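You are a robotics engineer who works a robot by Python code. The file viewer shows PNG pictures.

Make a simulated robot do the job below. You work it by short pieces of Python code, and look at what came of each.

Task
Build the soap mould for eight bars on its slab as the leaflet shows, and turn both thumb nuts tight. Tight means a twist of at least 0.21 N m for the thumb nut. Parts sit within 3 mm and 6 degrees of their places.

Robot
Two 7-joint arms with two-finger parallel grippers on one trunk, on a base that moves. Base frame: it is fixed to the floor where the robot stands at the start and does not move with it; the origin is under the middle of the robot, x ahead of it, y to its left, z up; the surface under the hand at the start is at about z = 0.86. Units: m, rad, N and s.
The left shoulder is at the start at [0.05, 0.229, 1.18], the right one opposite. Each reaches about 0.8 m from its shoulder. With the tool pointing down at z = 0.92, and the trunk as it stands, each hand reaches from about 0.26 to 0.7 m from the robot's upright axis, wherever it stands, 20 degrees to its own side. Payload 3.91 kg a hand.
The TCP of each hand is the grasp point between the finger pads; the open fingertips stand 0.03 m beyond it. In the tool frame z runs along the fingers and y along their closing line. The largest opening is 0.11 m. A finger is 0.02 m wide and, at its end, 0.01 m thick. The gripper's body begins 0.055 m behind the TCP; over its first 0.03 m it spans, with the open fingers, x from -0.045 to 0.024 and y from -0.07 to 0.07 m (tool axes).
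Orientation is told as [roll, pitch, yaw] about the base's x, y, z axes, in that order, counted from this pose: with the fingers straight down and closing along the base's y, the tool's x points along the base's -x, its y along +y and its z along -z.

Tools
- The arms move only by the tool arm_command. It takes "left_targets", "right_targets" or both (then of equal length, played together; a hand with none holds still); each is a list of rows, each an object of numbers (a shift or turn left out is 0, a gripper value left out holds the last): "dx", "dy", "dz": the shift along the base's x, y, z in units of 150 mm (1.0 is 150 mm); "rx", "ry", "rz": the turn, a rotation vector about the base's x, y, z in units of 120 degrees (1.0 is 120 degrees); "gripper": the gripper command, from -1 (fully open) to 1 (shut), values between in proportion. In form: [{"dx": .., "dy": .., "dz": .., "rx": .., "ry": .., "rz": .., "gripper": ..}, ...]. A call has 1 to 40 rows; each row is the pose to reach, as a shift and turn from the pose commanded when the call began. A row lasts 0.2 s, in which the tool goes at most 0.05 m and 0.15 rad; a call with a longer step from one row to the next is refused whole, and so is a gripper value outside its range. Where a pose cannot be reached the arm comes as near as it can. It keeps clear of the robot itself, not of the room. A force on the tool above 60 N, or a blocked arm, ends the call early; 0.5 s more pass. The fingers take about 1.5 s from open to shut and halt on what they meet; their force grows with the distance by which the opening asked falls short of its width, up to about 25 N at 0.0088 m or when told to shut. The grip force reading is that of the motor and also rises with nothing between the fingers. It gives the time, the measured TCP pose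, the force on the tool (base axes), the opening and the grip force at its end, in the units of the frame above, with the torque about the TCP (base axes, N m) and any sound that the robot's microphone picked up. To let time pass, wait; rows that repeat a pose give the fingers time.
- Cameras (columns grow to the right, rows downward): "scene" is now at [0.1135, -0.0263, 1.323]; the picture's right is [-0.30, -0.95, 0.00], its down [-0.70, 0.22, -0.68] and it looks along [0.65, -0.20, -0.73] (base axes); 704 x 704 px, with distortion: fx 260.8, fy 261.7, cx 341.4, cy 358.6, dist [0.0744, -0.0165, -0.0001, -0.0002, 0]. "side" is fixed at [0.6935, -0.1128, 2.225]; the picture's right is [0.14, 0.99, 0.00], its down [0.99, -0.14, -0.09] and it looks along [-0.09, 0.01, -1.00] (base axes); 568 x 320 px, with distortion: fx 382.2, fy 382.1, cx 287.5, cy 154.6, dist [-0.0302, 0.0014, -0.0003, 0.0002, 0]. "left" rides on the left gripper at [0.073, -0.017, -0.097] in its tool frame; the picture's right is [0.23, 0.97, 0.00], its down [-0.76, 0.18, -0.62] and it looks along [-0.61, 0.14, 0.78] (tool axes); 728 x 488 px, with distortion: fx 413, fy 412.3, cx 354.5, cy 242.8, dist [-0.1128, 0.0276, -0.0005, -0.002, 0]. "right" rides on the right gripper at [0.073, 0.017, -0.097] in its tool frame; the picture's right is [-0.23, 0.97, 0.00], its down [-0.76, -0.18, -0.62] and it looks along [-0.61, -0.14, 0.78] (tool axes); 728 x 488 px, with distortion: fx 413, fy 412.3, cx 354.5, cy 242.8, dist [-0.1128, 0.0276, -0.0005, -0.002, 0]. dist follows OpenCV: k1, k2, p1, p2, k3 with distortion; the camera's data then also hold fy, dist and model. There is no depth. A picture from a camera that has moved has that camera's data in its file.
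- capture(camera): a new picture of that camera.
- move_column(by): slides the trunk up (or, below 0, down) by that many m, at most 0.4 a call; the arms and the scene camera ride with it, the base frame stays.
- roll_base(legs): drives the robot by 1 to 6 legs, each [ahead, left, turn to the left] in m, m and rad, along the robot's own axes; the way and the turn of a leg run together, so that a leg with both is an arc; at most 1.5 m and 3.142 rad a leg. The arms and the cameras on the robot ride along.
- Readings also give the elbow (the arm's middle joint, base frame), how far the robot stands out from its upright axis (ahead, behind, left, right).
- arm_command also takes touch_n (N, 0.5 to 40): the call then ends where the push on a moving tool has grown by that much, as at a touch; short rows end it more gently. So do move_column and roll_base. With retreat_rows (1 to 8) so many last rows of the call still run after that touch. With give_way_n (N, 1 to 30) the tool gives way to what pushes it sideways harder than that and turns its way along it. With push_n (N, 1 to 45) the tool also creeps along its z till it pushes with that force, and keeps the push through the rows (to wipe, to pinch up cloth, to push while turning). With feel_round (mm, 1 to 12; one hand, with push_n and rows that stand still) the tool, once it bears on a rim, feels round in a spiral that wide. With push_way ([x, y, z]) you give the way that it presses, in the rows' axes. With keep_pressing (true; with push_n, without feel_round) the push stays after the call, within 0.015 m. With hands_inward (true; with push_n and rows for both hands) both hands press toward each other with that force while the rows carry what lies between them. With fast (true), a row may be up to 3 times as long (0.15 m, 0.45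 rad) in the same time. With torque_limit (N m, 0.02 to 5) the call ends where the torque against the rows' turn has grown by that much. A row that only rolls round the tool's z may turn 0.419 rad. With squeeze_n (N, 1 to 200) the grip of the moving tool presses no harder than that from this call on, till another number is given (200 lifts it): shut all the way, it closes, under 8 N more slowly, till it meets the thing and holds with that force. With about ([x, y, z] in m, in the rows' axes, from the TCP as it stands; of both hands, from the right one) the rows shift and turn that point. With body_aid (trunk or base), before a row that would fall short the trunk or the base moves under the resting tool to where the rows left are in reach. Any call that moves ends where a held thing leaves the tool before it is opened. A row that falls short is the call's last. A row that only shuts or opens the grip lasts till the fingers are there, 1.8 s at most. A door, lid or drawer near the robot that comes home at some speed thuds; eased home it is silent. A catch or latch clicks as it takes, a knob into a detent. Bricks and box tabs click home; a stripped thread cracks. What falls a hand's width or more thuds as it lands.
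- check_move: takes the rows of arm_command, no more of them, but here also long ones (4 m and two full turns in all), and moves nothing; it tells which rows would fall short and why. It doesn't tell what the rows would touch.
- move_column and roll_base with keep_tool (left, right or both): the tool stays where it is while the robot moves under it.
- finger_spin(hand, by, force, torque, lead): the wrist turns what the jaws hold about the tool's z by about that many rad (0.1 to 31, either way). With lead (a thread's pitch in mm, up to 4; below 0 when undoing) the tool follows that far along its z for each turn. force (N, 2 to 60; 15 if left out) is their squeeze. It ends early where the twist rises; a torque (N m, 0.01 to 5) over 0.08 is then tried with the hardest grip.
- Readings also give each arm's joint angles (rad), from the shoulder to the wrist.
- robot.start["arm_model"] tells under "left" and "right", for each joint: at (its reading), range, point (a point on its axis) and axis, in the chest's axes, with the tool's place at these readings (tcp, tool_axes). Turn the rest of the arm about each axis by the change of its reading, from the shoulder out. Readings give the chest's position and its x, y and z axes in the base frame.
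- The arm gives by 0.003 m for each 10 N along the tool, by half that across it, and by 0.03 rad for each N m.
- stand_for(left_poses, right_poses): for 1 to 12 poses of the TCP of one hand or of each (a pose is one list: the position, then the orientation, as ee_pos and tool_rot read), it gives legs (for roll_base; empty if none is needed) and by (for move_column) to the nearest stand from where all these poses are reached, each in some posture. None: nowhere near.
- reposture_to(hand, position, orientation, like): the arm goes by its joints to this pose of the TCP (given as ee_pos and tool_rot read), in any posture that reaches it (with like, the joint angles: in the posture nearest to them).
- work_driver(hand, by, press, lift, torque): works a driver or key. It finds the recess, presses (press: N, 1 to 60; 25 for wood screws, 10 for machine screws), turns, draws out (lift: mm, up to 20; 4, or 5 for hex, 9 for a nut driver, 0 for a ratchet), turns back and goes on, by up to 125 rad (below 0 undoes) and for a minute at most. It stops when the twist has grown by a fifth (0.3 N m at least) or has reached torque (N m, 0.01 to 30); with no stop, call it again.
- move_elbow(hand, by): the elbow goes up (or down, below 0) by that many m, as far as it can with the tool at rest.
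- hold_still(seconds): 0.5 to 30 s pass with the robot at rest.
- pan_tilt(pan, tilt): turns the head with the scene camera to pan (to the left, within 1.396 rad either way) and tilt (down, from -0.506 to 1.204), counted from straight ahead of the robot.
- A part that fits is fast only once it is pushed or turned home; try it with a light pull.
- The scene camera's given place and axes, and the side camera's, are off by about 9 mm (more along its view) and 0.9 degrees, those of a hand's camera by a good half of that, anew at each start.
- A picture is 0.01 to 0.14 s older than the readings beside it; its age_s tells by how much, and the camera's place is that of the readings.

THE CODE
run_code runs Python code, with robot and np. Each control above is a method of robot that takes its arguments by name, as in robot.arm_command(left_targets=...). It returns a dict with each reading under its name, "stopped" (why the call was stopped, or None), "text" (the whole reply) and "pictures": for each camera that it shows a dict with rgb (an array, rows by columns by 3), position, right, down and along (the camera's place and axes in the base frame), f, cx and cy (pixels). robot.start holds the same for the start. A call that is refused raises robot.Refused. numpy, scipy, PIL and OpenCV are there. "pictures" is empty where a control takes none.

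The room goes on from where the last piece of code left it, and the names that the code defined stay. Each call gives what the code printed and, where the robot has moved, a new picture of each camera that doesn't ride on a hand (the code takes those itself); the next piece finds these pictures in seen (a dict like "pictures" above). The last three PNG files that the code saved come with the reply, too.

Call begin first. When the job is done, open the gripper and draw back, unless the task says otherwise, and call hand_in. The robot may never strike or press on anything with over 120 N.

Request:
begin()

```text
The code runs in /workdir/runs/start0.
clock: 0.0
left_ee_pos: [0.4001, 0.1225, 1.2019]
left_tool_rot: [0.0, 0.0, 0.0]
left_wrist_force: [0.3, -0.2, 0.1]
left_torque: [-0.01, 0.0, -0.02]
left_width: 0.1102
left_gripper_force: 0.0
left_joint angles: [1.88, 0.571, -1.265, 1.752, -1.204, 1.97, -1.843]
left_elbow: [0.3074, 0.3781, 1.2708]
right_ee_pos: [0.3971, -0.2588, 1.1688]
right_tool_rot: [0.0, -0.001, 0.0]
right_wrist_force: [0.1, 0.7, 0.2]
right_torque: [0.03, 0.0, 0.02]
right_width: 0.1102
right_gripper_force: 0.0
right_joint angles: [-0.372, 2.409, 0.592, 1.881, -0.819, 1.403, -2.489]
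right_elbow: [0.1527, -0.4264, 1.3968]
trunk travel left (down, up): [-0.4, 0.103]
robot x, y, heading: [0.0012, 0.0017, 0.0]
stands out: [0.445, 0.295, 0.447, 0.502]
chest position: [0.0005, -0.0001, 1.1794]
chest axes: [[1.0, 0.0, 0.0], [0.0, 1.0, 0.0], [0.0, 0.0, 1.0]]
head pan, tilt: [-0.302, 0.822]
at 0 s; pictures: scene, side
```

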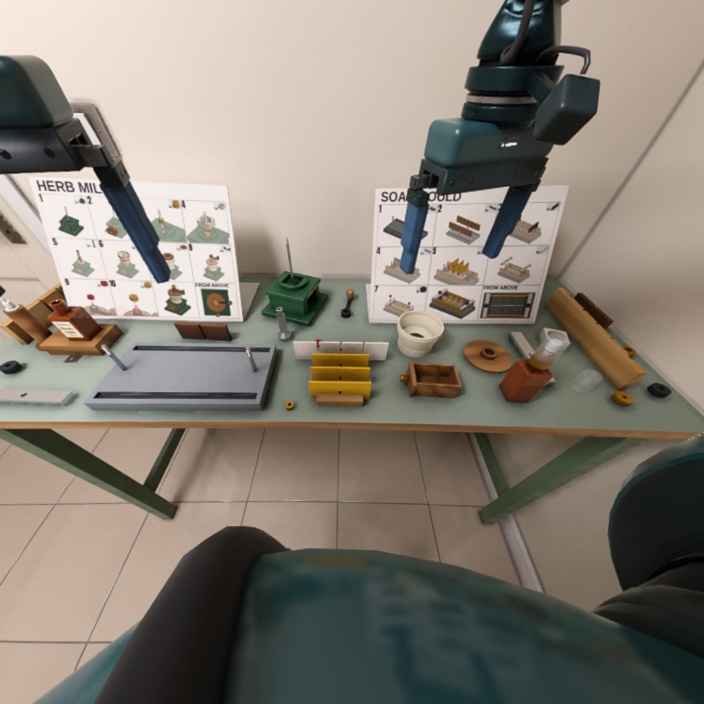

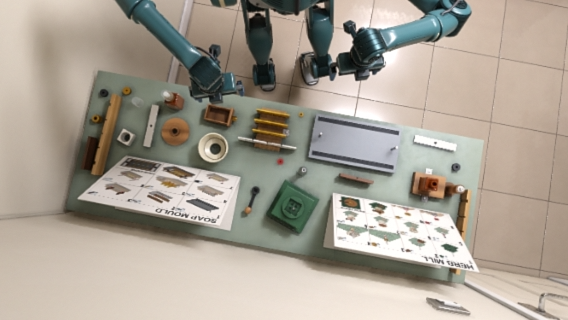

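```python
import numpy as np, cv2, os, json
from PIL import Image
print(os.getcwd())
print(robot.start.keys())
print(robot.start['arm_model'])
def save(pic, name, scale=1, crop=None):
    im = pic['rgb'] if isinstance(pic, dict) else pic
    if crop is not None:
        x0,y0,x1,y1=crop; im=im[y0:y1,x0:x1]
    if scale!=1:
        im=cv2.resize(im,None,fx=scale,fy=scale,interpolation=cv2.INTER_CUBIC)
    Image.fromarray(im).save(name)
r=robot.capture(camera='right'); pr=r['pictures']['right']
print({k:v for k,v in pr.items() if k!='rgb'})
print(r['text'])
l=robot.capture(camera='left'); pl=l['pictures']['left']
save(pr,'r.png'); save(pl,'l.png')
save(robot.start['pictures']['scene'],'s.png',4,(350,170,600,340))
```

```text
/workdir/runs/start0
dict_keys(['stopped', 'text', 'clock', 'left_ee_pos', 'left_tool_rot', 'left_wrist_force', 'left_torque', 'left_width', 'left_gripper_force', 'left_joint angles', 'left_elbow', 'right_ee_pos', 'right_tool_rot', 'right_wrist_force', 'right_torque', 'right_width', 'right_gripper_force', 'right_joint angles', 'right_elbow', 'trunk travel left (down, up)', 'robot x, y, heading', 'stands out', 'chest position', 'chest axes', 'head pan, tilt', 'pictures', 'arm_model'])
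{'left': {'at': [1.87902, 0.57072, -1.26589, 1.75179, -1.2034, 1.96978, -1.84272], 'range': [[-1.15192, 2.96706], [-0.40143, 2.56563], [-2.56563, 2.56563], [0.03491, 2.51327], [-2.86234, 2.86234], [-2.00713, 2.00713], [-3.00197, 3.00197]], 'point': [[0.05, 0.1646, 0.0], [0.05, 0.229, 0.0], [0.1246, 0.2792, 0.0237], [0.3066, 0.3804, 0.088], [0.3477, 0.303, 0.1319], [0.3985, 0.1221, 0.2113], [0.3985, 0.1221, 0.1563]], 'axis': [[0.0, -1.0, 0.0], [-0.3033, 0.0, 0.9529], [-0.8019, -0.5403, -0.2552], [0.4439, -0.2527, -0.8597], [-0.2491, 0.8868, -0.3892], [0.9628, 0.2704, -0.0001], [-0.0001, 0.0008, 1.0]], 'slides': [False, False, False, False, False, False, False], 'tcp': [0.3985, 0.122, 0.0213], 'tool_axes': [[-1.0, -0.0019, -0.0001], [-0.0019, 1.0, -0.0008], [0.0001, -0.0008, -1.0]]}, 'right': {'at': [-0.37176, 2.40943, 0.59219, 1.88094, -0.81804, 1.40255, -2.48832], 'range': [[-1.15192, 2.96706], [-0.40143, 2.56563], [-2.56563, 2.56563], [0.03491, 2.51327], [-2.86234, 2.86234], [-2.00713, 2.00713], [-3.00197, 3.00197]], 'point': [[0.05, -0.1646, 0.0], [0.05, -0.229, 0.0], [0.0751, -0.2912, 0.0644], [0.1519, -0.4279, 0.2157], [0.2378, -0.3806, 0.2131], [0.3975, -0.2583, 0.179], [0.3975, -0.2583, 0.124]], 'axis': [[0.0, -1.0, 0.0], [-0.9317, 0.0, 0.3632], [0.2702, -0.6685, 0.6929], [-0.3186, 0.6171, 0.7195], [0.7828, 0.5993, -0.1674], [-0.6079, 0.794, 0.0], [0.0001, 0.0, -1.0]], 'slides': [False, False, False, False, False, False, False], 'tcp': [0.3975, -0.2583, -0.011], 'tool_axes': [[-1.0, -0.0001, -0.0001], [-0.0001, 1.0, 0.0], [0.0001, 0.0, -1.0]]}}
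{'position': array([ 0.3247, -0.2411,  1.2656]), 'right': array([ 2.256e-01,  9.742e-01, -7.000e-04]), 'down': array([ 0.7622, -0.1761,  0.623 ]), 'along': array([ 0.6068, -0.1411, -0.7823]), 'f': 413.0, 'cx': 354.5, 'cy': 242.8, 'fy': 412.3, 'dist': array([-0.1128,  0.0276, -0.0005, -0.002 ,  0.    ]), 'model': 'radial', 'age_s': 0.027}
taken
at 0 s; pictures: r.png, l.png, s.png
```

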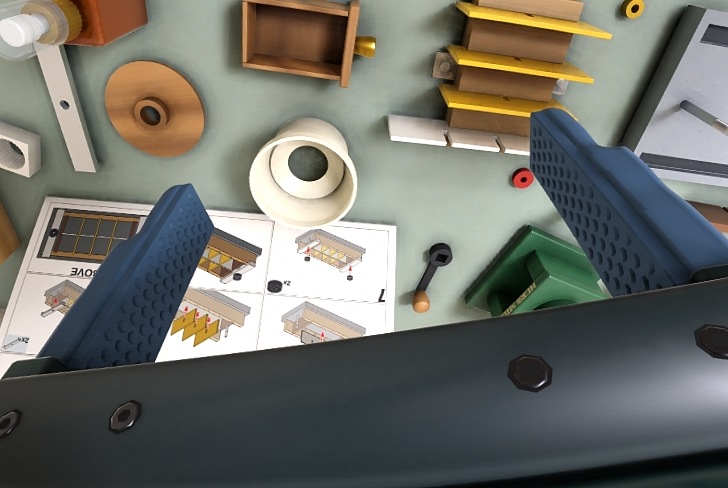

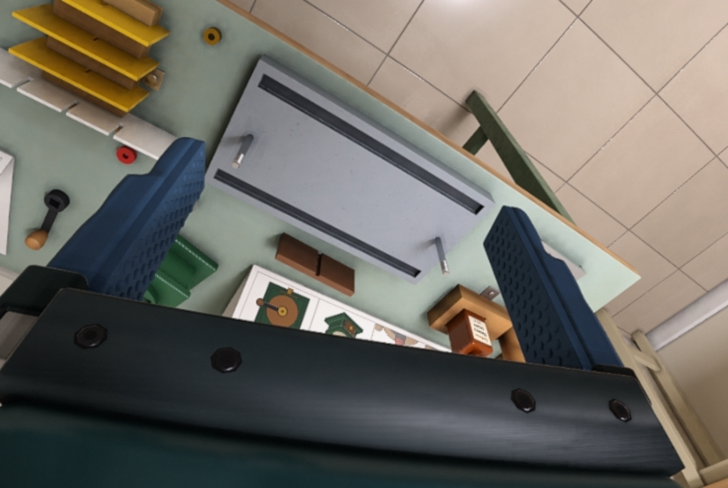

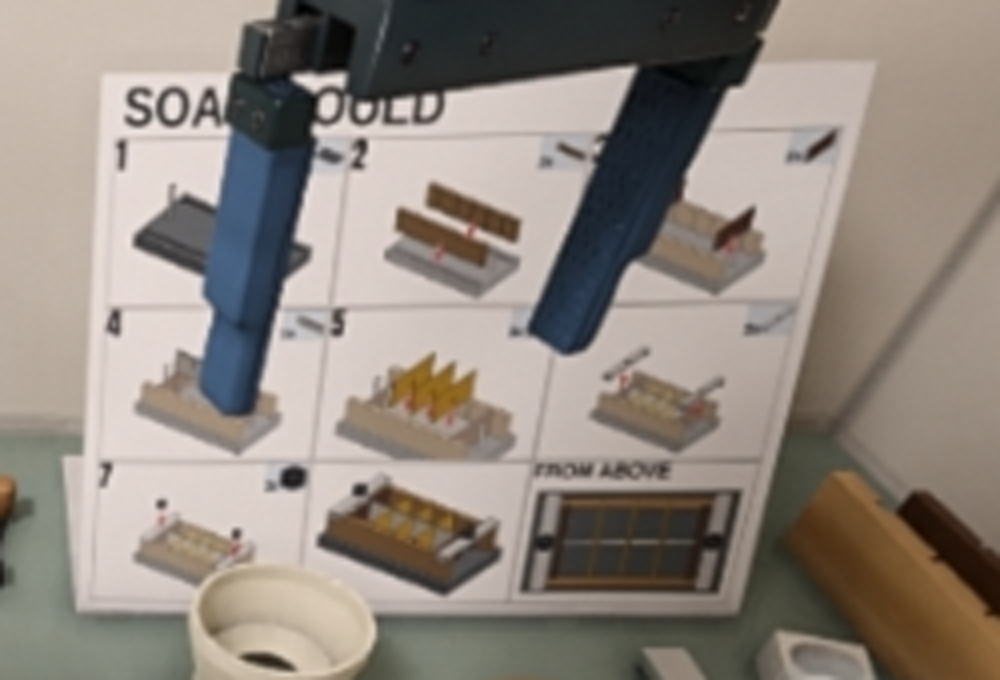

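```python
from scipy.spatial.transform import Rotation as Rot
def camK(p):
    return np.array([[p['f'],0,p['cx']],[0,p.get('fy',p['f']),p['cy']],[0,0,1.]]), np.array(p.get('dist',np.zeros(5)),float)
def camR(p):
    M=np.array([p['right'],p['down'],p['along']],float).T
    U,S,Vt=np.linalg.svd(M); return U@Vt
def ray(p,uv):
    K,d=camK(p)
    uv=np.array(uv,float).reshape(-1,1,2)
    n=cv2.undistortPointsIter(uv,K,d,None,None,(cv2.TERM_CRITERIA_COUNT|cv2.TERM_CRITERIA_EPS,100,1e-9)).reshape(-1,2)
    v=np.c_[n,np.ones(len(n))]@camR(p).T
    return v/np.linalg.norm(v,axis=1)[:,None]
def onz(p,uv,z):
    v=ray(p,uv); o=np.array(p['position'])
    t=(z-o[2])/v[:,2]
    return np.squeeze(o+v*t[:,None])
def proj(p,P):
    K,d=camK(p)
    P=np.array(P,float).reshape(-1,3)
    c=(P-np.array(p['position']))@camR(p)
    uv,_=cv2.projectPoints(c,np.zeros(3),np.zeros(3),K,d)
    return np.squeeze(uv)
def tri(obs):
    A=np.zeros((3,3));b=np.zeros(3);L=[]
    for p,uv in obs:
        v=ray(p,uv)[0];o=np.array(p['position']);M=np.eye(3)-np.outer(v,v);A+=M;b+=M@o;L.append((M,o))
    X=np.linalg.solve(A,b)
    return X,[round(float(np.linalg.norm(M@(X-o))),4) for M,o in L]
np.set_printoptions(precision=4,suppress=True,linewidth=160)
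sc=robot.start['pictures']['scene']; sd=robot.start['pictures']['side']
for n,uv in dict(tl=(98,70),tr=(484,139),br=(463,283),bl=(66,210),slab1=(317,111),slab2=(400,125),slab3=(394,174),slab4=(309,157),leafA=(126,156),leafB=(240,177),).items():
    print(n,onz(sd,uv,0.86))
print(tri([(sd,(126,156)),(sc,(536,323))]))
print(tri([(sd,(240,177)),(sc,(370,322))]))
print(tri([(sd,(78,198)),(sc,(569,185))]))
print(tri([(sd,(218,225)),(sc,(376,188))]))
save(sd,'sd.png',3,(50,50,500,300))
save(sc,'s1.png',4,(0,260,352,440))
save(sc,'s2.png',4,(352,260,704,440))
```

```text
tl [ 0.1564 -0.7436  0.86  ]
tr [0.6119 0.6193 0.86  ]
br [1.1028 0.4509 0.86  ]
bl [ 0.6516 -0.9076  0.86  ]
slab1 [0.4248 0.0339 0.86  ]
slab2 [0.5181 0.3241 0.86  ]
slab3 [0.69   0.2727 0.86  ]
slab4 [ 0.5864 -0.0195  0.86  ]
leafA [ 0.4892 -0.6718  0.86  ]
leafB [ 0.6223 -0.2739  0.86  ]
(array([ 0.4875, -0.6717,  0.868 ]), [0.004, 0.004])
(array([ 0.6236, -0.2703,  0.8671]), [0.0029, 0.0029])
(array([ 0.6293, -0.7117,  1.1344]), [0.0022, 0.0022])
(array([ 0.7634, -0.3165,  1.1373]), [0.004, 0.004])
at 0 s; pictures: sd.png, s1.png, s2.png
```

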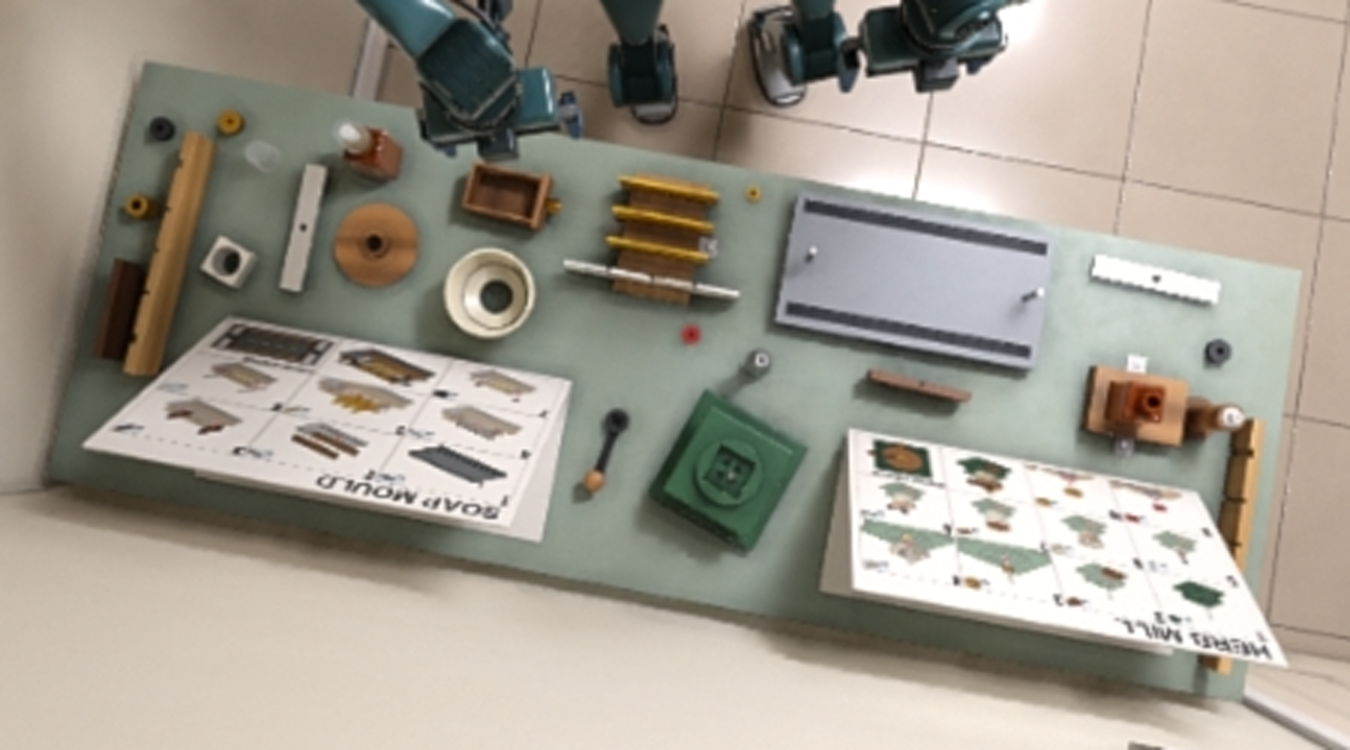

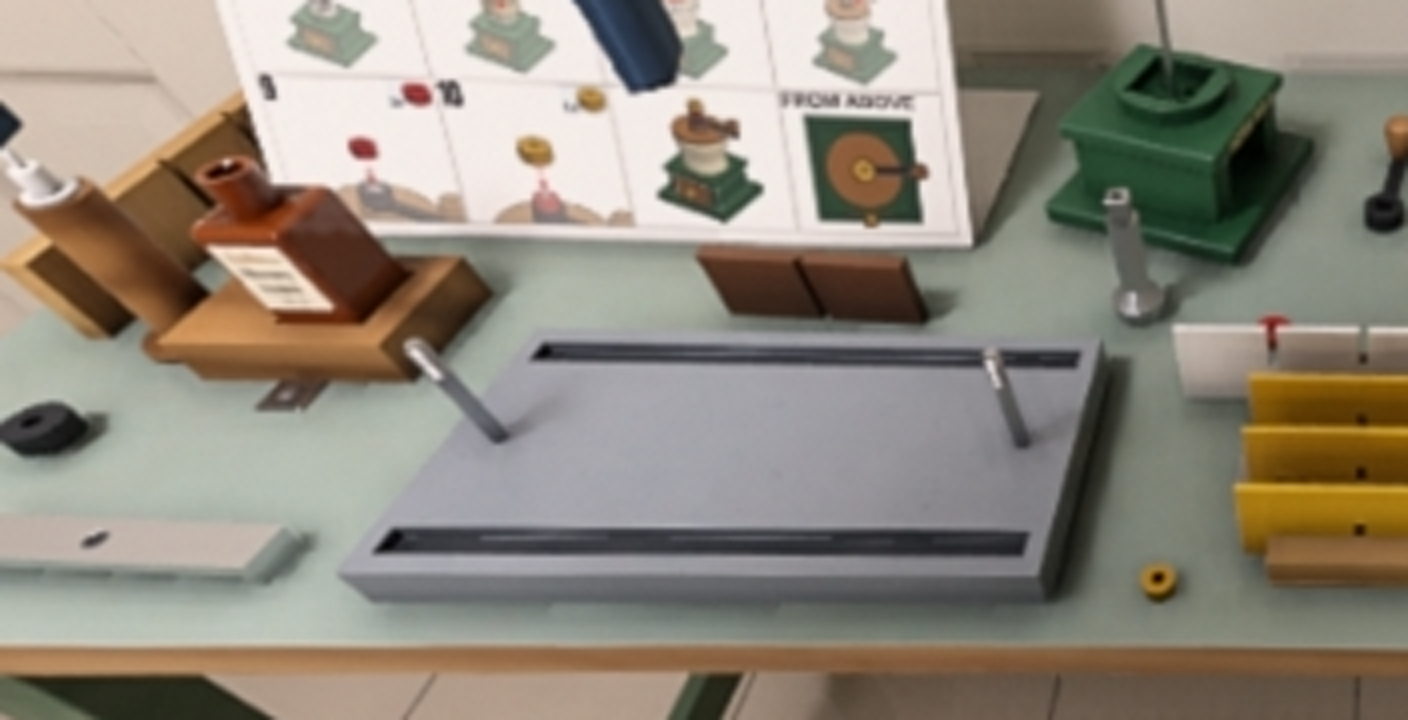

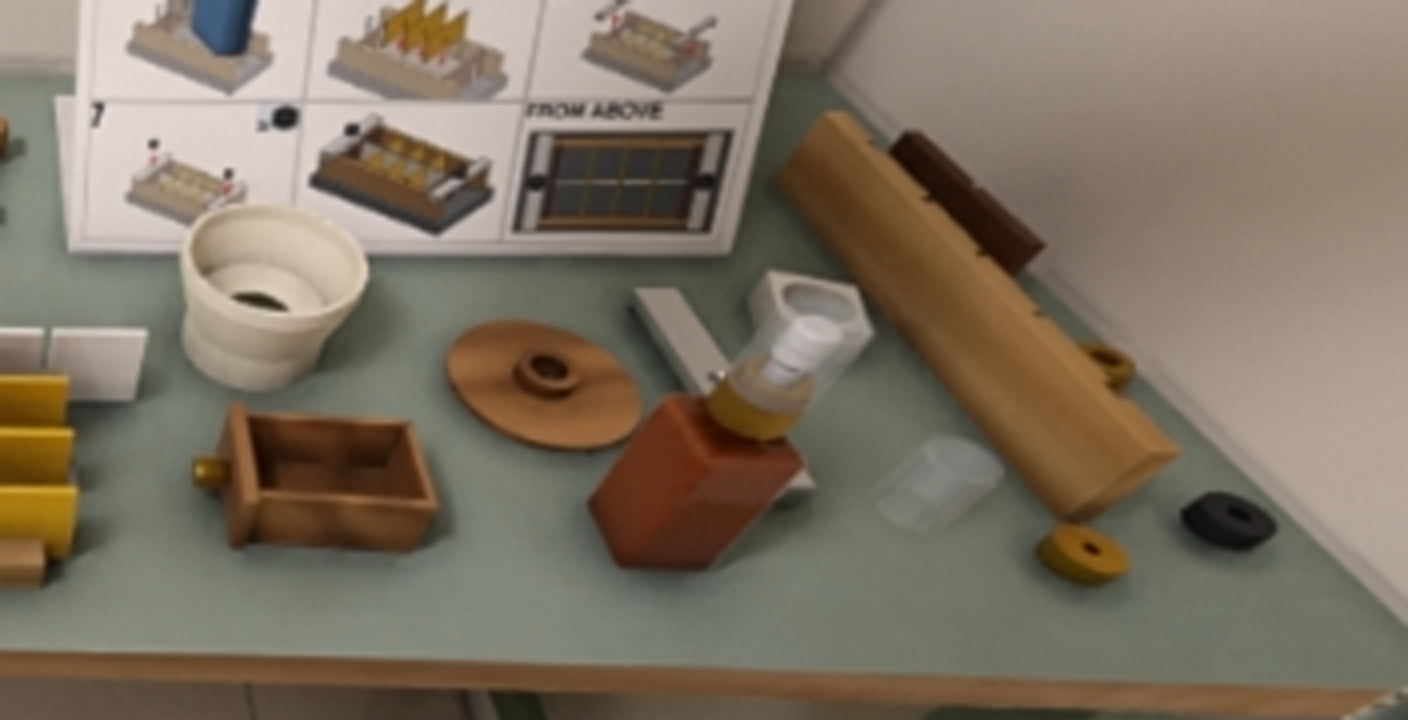

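```python
R0=np.diag([-1.,1.,-1.])
def rpy2R(rpy): return Rot.from_euler('xyz',rpy).as_matrix()@R0
def R2rpy(R): return Rot.from_matrix(R@R0).as_euler('xyz')
ST=dict(robot.start)
def upd(r):
    for k,v in r.items():
        if k not in('pictures','text'): ST[k]=v
    return r
def pose(h): return np.array(ST[h+'_ee_pos'],float), rpy2R(ST[h+'_tool_rot'])
def mkrows(p0,Ra,way,step=0.04,astep=0.13,grip=None):
    rows=[];pp,Rp=p0,Ra
    for (p,R) in way:
        p=np.array(p,float)
        rv=Rot.from_matrix(R@Rp.T).as_rotvec()
        n=max(1,int(np.ceil(max(np.linalg.norm(p-pp)/step,np.linalg.norm(rv)/astep))))
        for i in range(1,n+1):
            s=i/n
            q=pp+(p-pp)*s; Rq=Rot.from_rotvec(rv*s).as_matrix()@Rp
            d=(q-p0)/0.15; w=Rot.from_matrix(Rq@Ra.T).as_rotvec()/np.radians(120)
            row=dict(dx=float(d[0]),dy=float(d[1]),dz=float(d[2]),rx=float(w[0]),ry=float(w[1]),rz=float(w[2]))
            if grip is not None: row['gripper']=float(grip)
            rows.append(row)
        pp,Rp=p,R
    return rows
def brief(h,r=None):
    s=f"{h} t={ST['clock']} pos={np.array(ST[h+'_ee_pos'])} rpy={np.degrees(ST[h+'_tool_rot']).round(1)} F={ST[h+'_wrist_force']} T={ST[h+'_torque']} w={ST[h+'_width']} gf={ST[h+'_gripper_force']}"
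    if r is not None and r.get('stopped'): s+=' STOPPED: '+str(r['stopped'])
    print(s)
def chk(h,way,**kw):
    p0,Ra=pose(h)
    rows=mkrows(p0,Ra,way,**kw)
    r=robot.check_move(**{h+'_targets':rows}); return r['text']
th=np.radians(-18.5)
EX=np.array([np.cos(th),np.sin(th),0]);EY=np.array([-np.sin(th),np.cos(th),0]);EZ=np.array([0,0,1.])
def T2B(p): return p[0]*EX+p[1]*EY+p[2]*EZ
def B2T(p): p=np.array(p); return np.stack([p@EX,p@EY,p@EZ],-1)
print('wall',B2T(onz(sd,[(188,10),(172,80)],0.0)))
print('table',B2T(onz(sd,[(98,70),(484,139),(463,283),(66,210)],0.86)))
CAM={'right':(np.array([0.073,0.017,-0.097]),),'left':(np.array([0.073,-0.017,-0.097]),)}
for h,p in(('right',pr),('left',pl)):
    P,R=pose(h); CAM[h]=(R.T@(np.array(p['position'])-P),R.T@camR(p)); print(CAM[h])
print(chk('right',[(np.array([0.45,-0.42,1.13]),rpy2R([0,np.radians(-38),np.radians(-8)]))]))
```

```text
wall [[-0.2746 -0.6807  0.    ]
 [ 0.1714 -0.6842  0.    ]]
table [[ 0.3843 -0.6555  0.86  ]
 [ 0.3838  0.7815  0.86  ]
 [ 0.9027  0.7775  0.86  ]
 [ 0.9059 -0.6539  0.86  ]]
(array([ 0.0723,  0.0177, -0.0969]), array([[-0.2256, -0.7628, -0.606 ],
       [ 0.9742, -0.1761, -0.1411],
       [ 0.0009, -0.6222,  0.7829]]))
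(array([ 0.0756, -0.0174, -0.0969]), array([[ 0.2293, -0.7597, -0.6085],
       [ 0.9734,  0.18  ,  0.1421],
       [ 0.0015, -0.6249,  0.7807]]))
every row is in reach
at 0 s; pictures: scene, side
```

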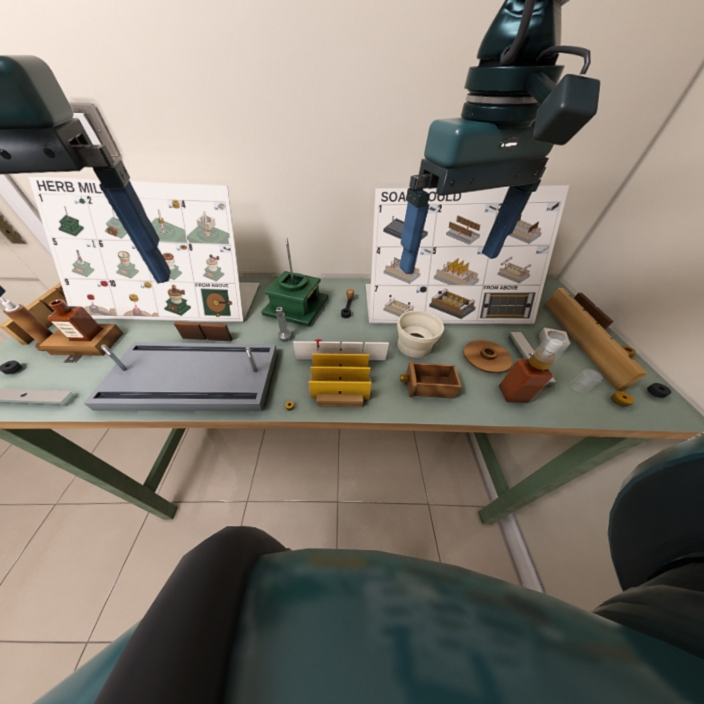

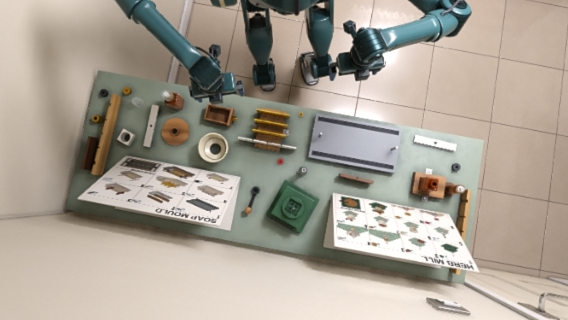

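```python
def move(h,way,step=0.04,astep=0.13,grip=None,hold=0,quiet=False,**kw):
    if isinstance(way,tuple): way=[way]
    p0,Ra=pose(h)
    rows=mkrows(p0,Ra,way,step,astep,grip)
    rows+= [dict(rows[-1]) for _ in range(hold)]
    if len(rows)>40: raise ValueError('too many rows %d'%len(rows))
    r=upd(robot.arm_command(**{h+'_targets':rows},**kw))
    if not quiet or r.get('stopped'): brief(h,r)
    return r
PICS={}
def cap(c,name=None,scale=1,flip=False):
    r=robot.capture(camera=c); p=r['pictures'][c]
    if name:
        PICS[name]=p
        im=p['rgb'][::-1,::-1].copy() if flip else p['rgb']
        save(im,name+'.png',scale)
    return p
r=move('right',(np.array([0.45,-0.42,1.13]),rpy2R([0,np.radians(-38),np.radians(-8)])))
print(r['text']); print(r['pictures'].keys())
p=cap('right','leaf1',2,True)
```

```text
right t=1.7 pos=[ 0.4498 -0.4202  1.1296] rpy=[ -0.1 -38.   -7.8] F=[0.5, 0.4, 0.8] T=[-0.01, -0.01, 0.0] w=0.1102 gf=0.0
clock: 1.7
left_ee_pos: [0.4002, 0.1226, 1.2019]
left_tool_rot: [-0.001, 0.0, 0.0]
left_wrist_force: [-0.1, 0.6, 0.1]
left_torque: [-0.05, 0.01, 0.0]
left_width: 0.1102
left_gripper_force: 0.0
left_joint angles: [1.88, 0.571, -1.265, 1.751, -1.203, 1.97, -1.843]
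left_elbow: [0.3074, 0.3781, 1.2708]
right_ee_pos: [0.4498, -0.4202, 1.1296]
right_tool_rot: [-0.002, -0.663, -0.137]
right_wrist_force: [0.5, 0.4, 0.8]
right_torque: [-0.01, -0.01, 0.0]
right_width: 0.1102
right_gripper_force: 0.0
right_joint angles: [0.045, 1.728, 0.201, 2.061, -1.735, 1.19, -2.428]
right_elbow: [0.0655, -0.5349, 1.2336]
right joints allow a turn about the tool's z of: [5.411, -0.524]
trunk travel left (down, up): [-0.4, 0.103]
robot x, y, heading: [0.0012, 0.0017, 0.0]
stands out: [0.484, 0.295, 0.447, 0.6]
chest position: [-0.0002, -0.0, 1.1792]
chest axes: [[1.0, 0.0001, -0.0001], [-0.0001, 1.0, -0.0001], [0.0001, 0.0001, 1.0]]
head pan, tilt: [-0.302, 0.822]
dict_keys([])
at 2 s; pictures: scene, side, leaf1.png
```

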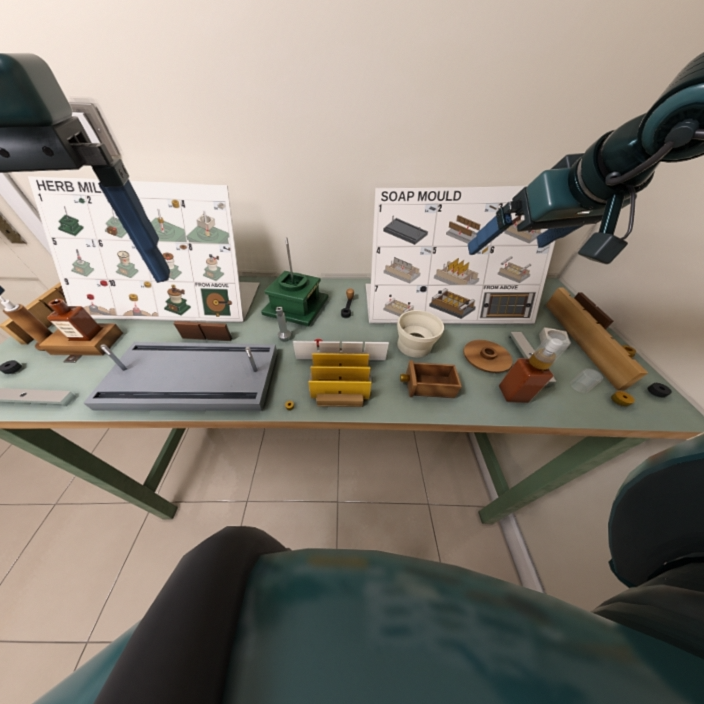

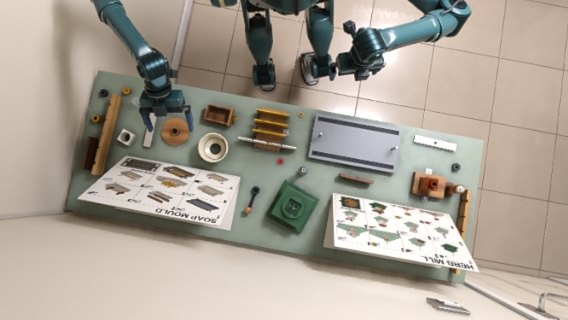

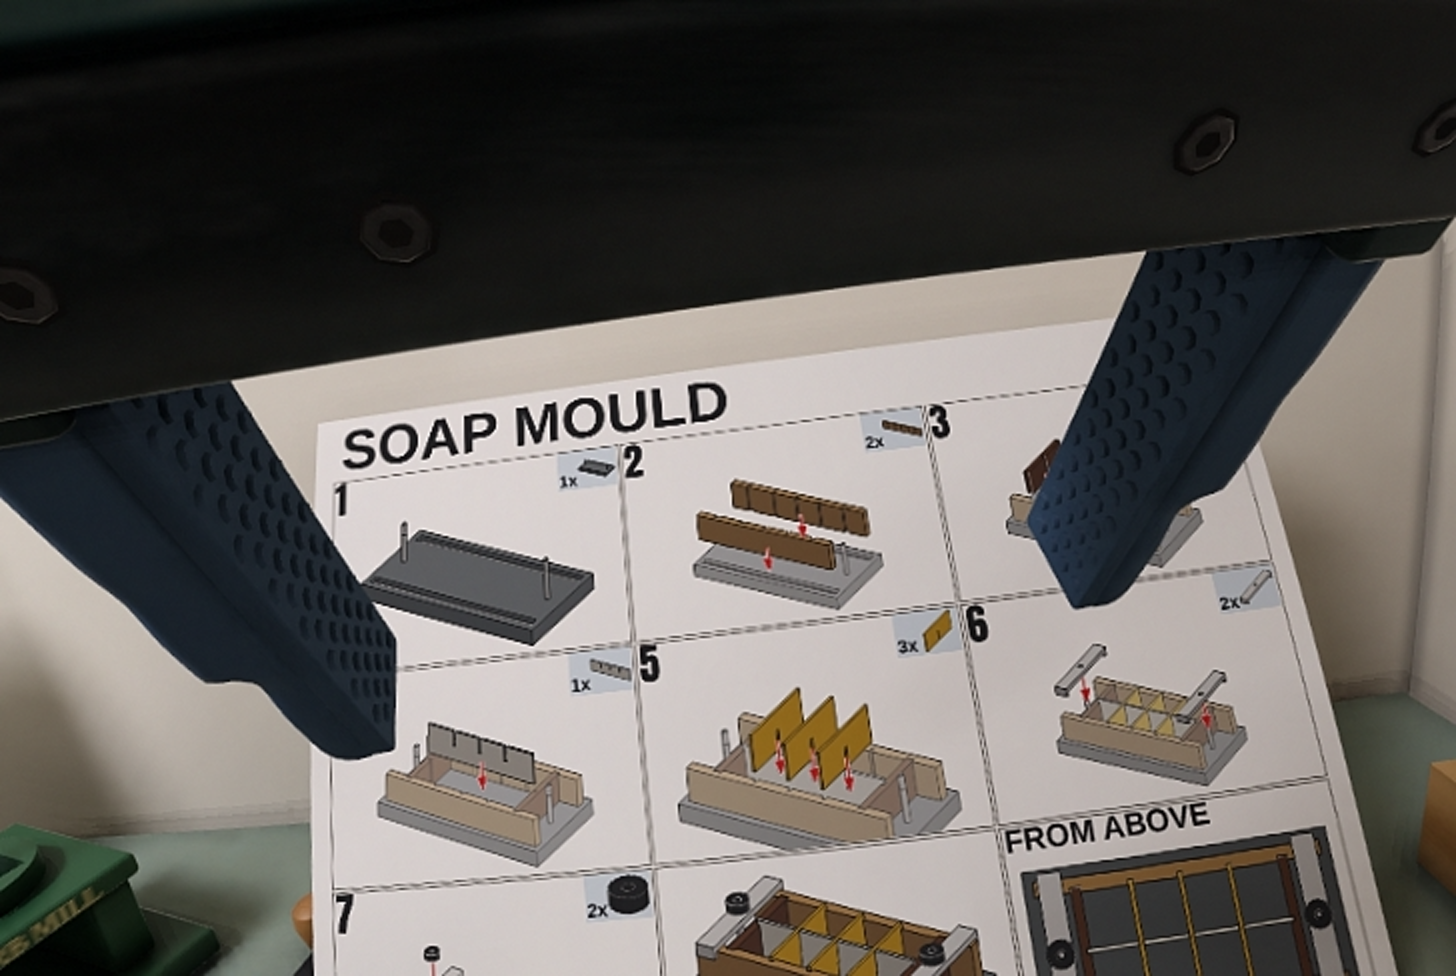

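```python
RL=rpy2R([0,np.radians(-30),np.radians(-8)])
move('right',(T2B([0.70,-0.36,1.12]),RL))
p=cap('right','leaf2',2,True)
move('right',[(T2B([0.64,-0.36,1.12]),RL),(T2B([0.635,-0.35,1.03]),rpy2R([0,np.radians(-12),np.radians(-8)]))])
p=cap('right','leaf3',2,True)
print(B2T(ST['right_elbow']))
```

```text
right t=3.4 pos=[ 0.5406 -0.5518  1.1234] rpy=[  0.1 -30.8  -8.1] F=[0.6, 0.2, -0.8] T=[-0.03, -0.02, 0.01] w=0.1102 gf=0.1
right t=4.9 pos=[ 0.4912 -0.5293  1.026 ] rpy=[ -0.3 -12.   -8. ] F=[0.0, -0.4, 0.9] T=[0.03, 0.0, -0.03] w=0.1102 gf=0.0
[ 0.3063 -0.4334  1.2611]
at 5 s; pictures: scene, side, leaf2.png, leaf3.png
```

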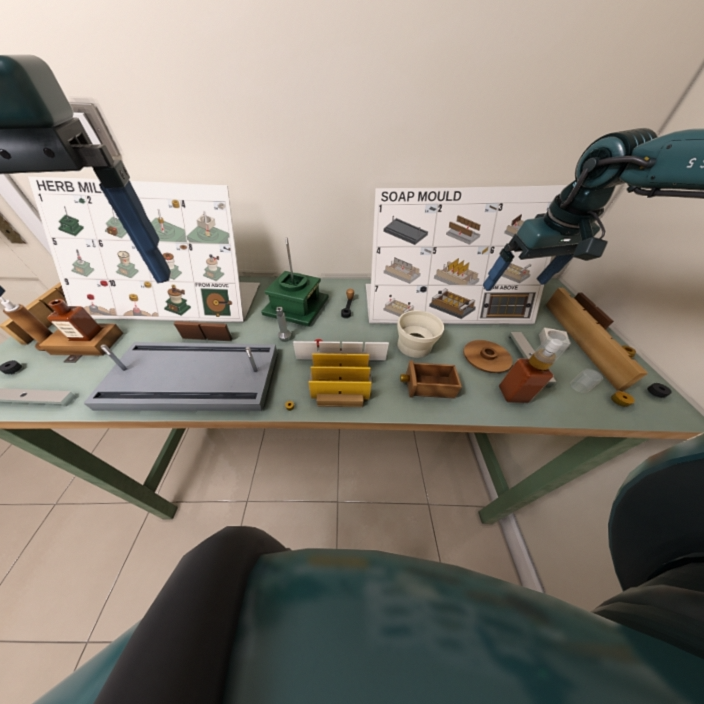

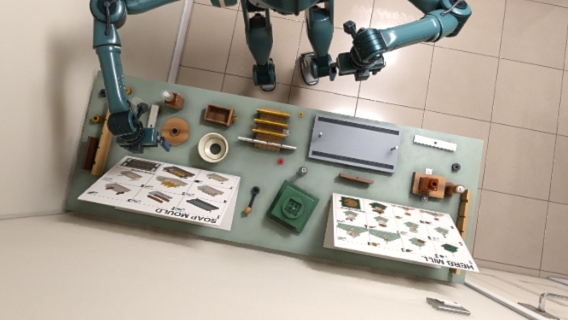

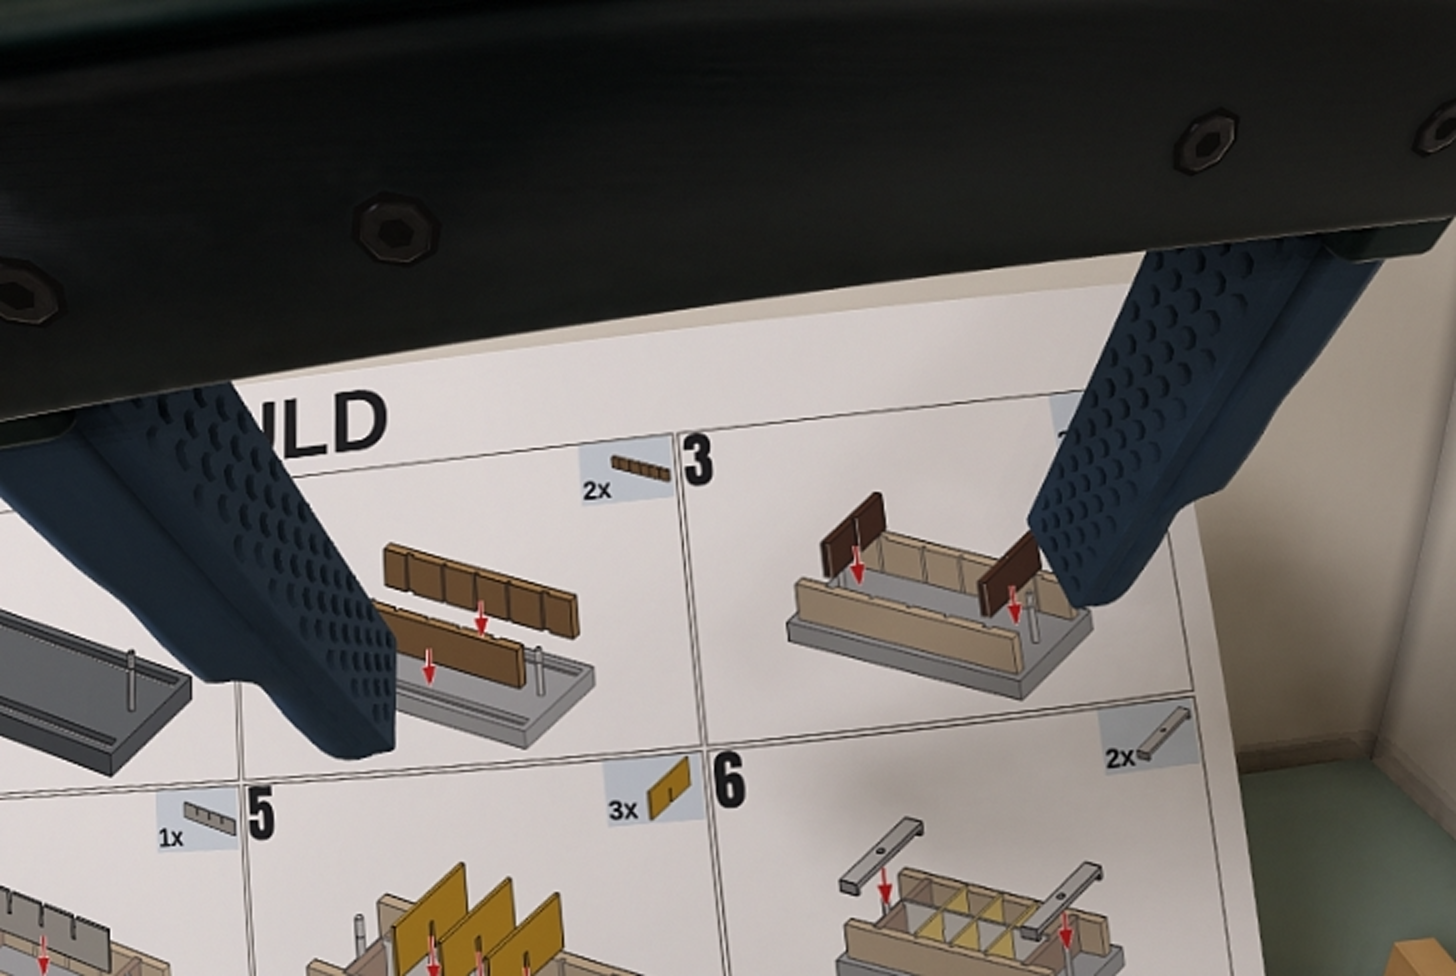

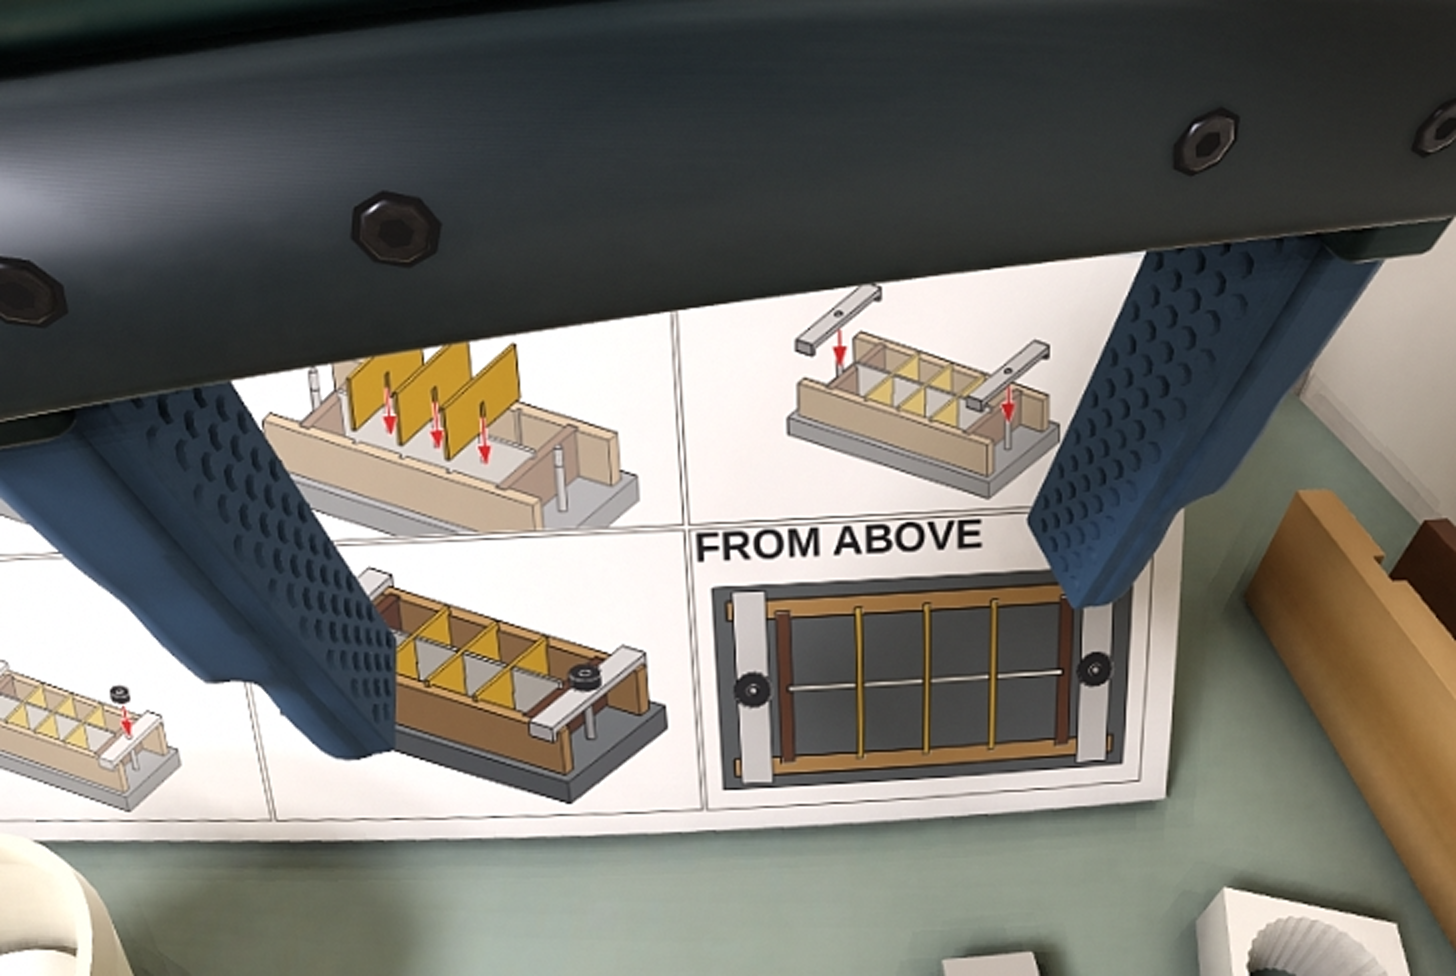

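```python
def RT(yaw=0,pitch=0,roll=0):
    # yaw about z counted from the table's axes; pitch, roll about the (yawed) axes
    return rpy2R(np.radians([roll,pitch,yaw])+np.array([0,0,th]))
CAL={'right':[],'left':[]}
def cap(c,name=None,scale=1,flip=False,show=True):
    r=robot.capture(camera=c); p=dict(r['pictures'][c])
    if c in('left','right'):
        p['tcp'],p['Rt']=pose(c); p['hand']=c; p['w']=ST[c+'_width']
    p['base']=list(ST['robot x, y, heading'])
    if name:
        PICS[name]=p
        if show:
            im=p['rgb'][::-1,::-1].copy() if flip else p['rgb']
            save(im,name+'.png',scale)
    return p
def still(s=0.5): return upd(robot.hold_still(seconds=s))
move('right',(T2B([0.56,-0.33,1.12]),RT(10,-10)))
plist=[([0.56,-0.30,1.12],(10,-10,0)),([0.52,-0.22,1.14],(0,0,0)),([0.52,-0.18,1.12],(-35,0,0)),([0.56,-0.12,1.12],(-65,5,0)),([0.52,-0.2,1.12],(-20,10,15)),([0.52,-0.25,1.13],(0,-15,-15)),([0.52,-0.33,1.12],(30,0,0)),([0.5,-0.28,1.10],(5,15,0)),([0.58,-0.25,1.08],(0,0,0))]
for i,(p,o) in enumerate(plist):
    way=[(T2B(p),RT(*o))]
    t=chk('right',way)
    if 'every row' not in t: print(i,t); continue
    move('right',way,quiet=True); still(); brief('right'); 
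    CAL['right'].append(cap('right','cr%d'%i,show=False))
    print(B2T(ST['right_elbow']))
ims=[cv2.resize(p['rgb'],None,fx=.6,fy=.6) for p in CAL['right']]
while len(ims)%3: ims.append(ims[0]*0)
save(np.vstack([np.hstack(ims[i:i+3]) for i in range(0,len(ims),3)]),'m.png')
for p in CAL['right']: print(p['Rt'].T@(p['position']-p['tcp']), np.degrees(Rot.from_matrix(CAM['right'][1].T@p['Rt'].T@camR(p)).as_rotvec()))
```

```text
right t=6.2 pos=[ 0.4266 -0.4917  1.1229] rpy=[  0.  -10.1  -8.7] F=[-0.4, -0.6, 0.0] T=[0.02, 0.01, 0.01] w=0.1102 gf=0.1
right t=7.3 pos=[ 0.4367 -0.4606  1.119 ] rpy=[ 0.3 -9.8 -8.5] F=[-0.9, -0.3, 0.5] T=[0.02, -0.03, -0.02] w=0.1102 gf=0.2
[ 0.2741 -0.4578  1.2677]
right t=8.8 pos=[ 0.4215 -0.3766  1.1408] rpy=[ -0.2   0.2 -18.6] F=[0.4, 0.4, -0.2] T=[-0.01, -0.03, 0.01] w=0.1102 gf=0.1
[ 0.293  -0.4186  1.3196]
right t=10.7 pos=[ 0.4377 -0.3354  1.1183] rpy=[  0.1  -0.1 -53.4] F=[-0.4, 0.1, 0.3] T=[-0.01, 0.01, -0.02] w=0.1102 gf=0.0
[ 0.3065 -0.3926  1.3387]
right t=12.6 pos=[ 0.4918 -0.2907  1.1218] rpy=[ -0.1   5.  -83.4] F=[-0.1, -0.8, -0.1] T=[0.01, -0.03, 0.0] w=0.1102 gf=0.1
[ 0.3433 -0.3354  1.3517]
right t=14.9 pos=[ 0.4295 -0.3553  1.117 ] rpy=[ 15.2  10.1 -38.4] F=[-0.2, 0.1, -0.3] T=[-0.01, 0.01, 0.02] w=0.1102 gf=0.0
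[ 0.2944 -0.4399  1.2826]
right t=16.9 pos=[ 0.4138 -0.4016  1.1321] rpy=[-15.  -15.2 -18.8] F=[0.7, -0.5, 0.3] T=[-0.01, -0.01, 0.0] w=0.1102 gf=0.0
[ 0.2819 -0.4322  1.3089]
6 right hand would fall short: row 6 (row 6: joint 7 at its end (1 is at the shoulder); short by 0.008 m and 0.07 rad; another posture of the arm reaches the last pose; with body_aid the robot looks for a place from which the rows are in reach)
right t=18.9 pos=[ 0.3856 -0.4248  1.1013] rpy=[  0.3  14.7 -13.5] F=[0.2, 0.1, 0.1] T=[0.0, 0.01, 0.01] w=0.1102 gf=0.0
[ 0.2897 -0.4391  1.2875]
right t=20.4 pos=[ 0.4704 -0.4203  1.0783] rpy=[ -0.3   0.4 -18.2] F=[0.2, 0.4, -0.4] T=[0.0, -0.01, -0.04] w=0.1102 gf=0.1
[ 0.3247 -0.4046  1.2943]
[ 0.0731  0.0172 -0.0964] [-0.0761  0.1071  0.0256]
[ 0.0716  0.0192 -0.0953] [-0.1769  0.0357  0.1778]
[ 0.0747  0.0157 -0.0974] [ 0.0227 -0.063  -0.0415]
[ 0.0726  0.0178 -0.0962] [-0.0413  0.0466  0.0228]
[ 0.072   0.0172 -0.0969] [-0.0045 -0.0588  0.0974]
[ 0.0722  0.0173 -0.0966] [ 0.046  -0.0578  0.0944]
[ 0.0728  0.0186 -0.0949] [-0.1139  0.0209  0.0637]
[ 0.0738  0.0164 -0.0966] [-0.2013  0.0267 -0.0241]
at 20 s; pictures: scene, side, m.png
```

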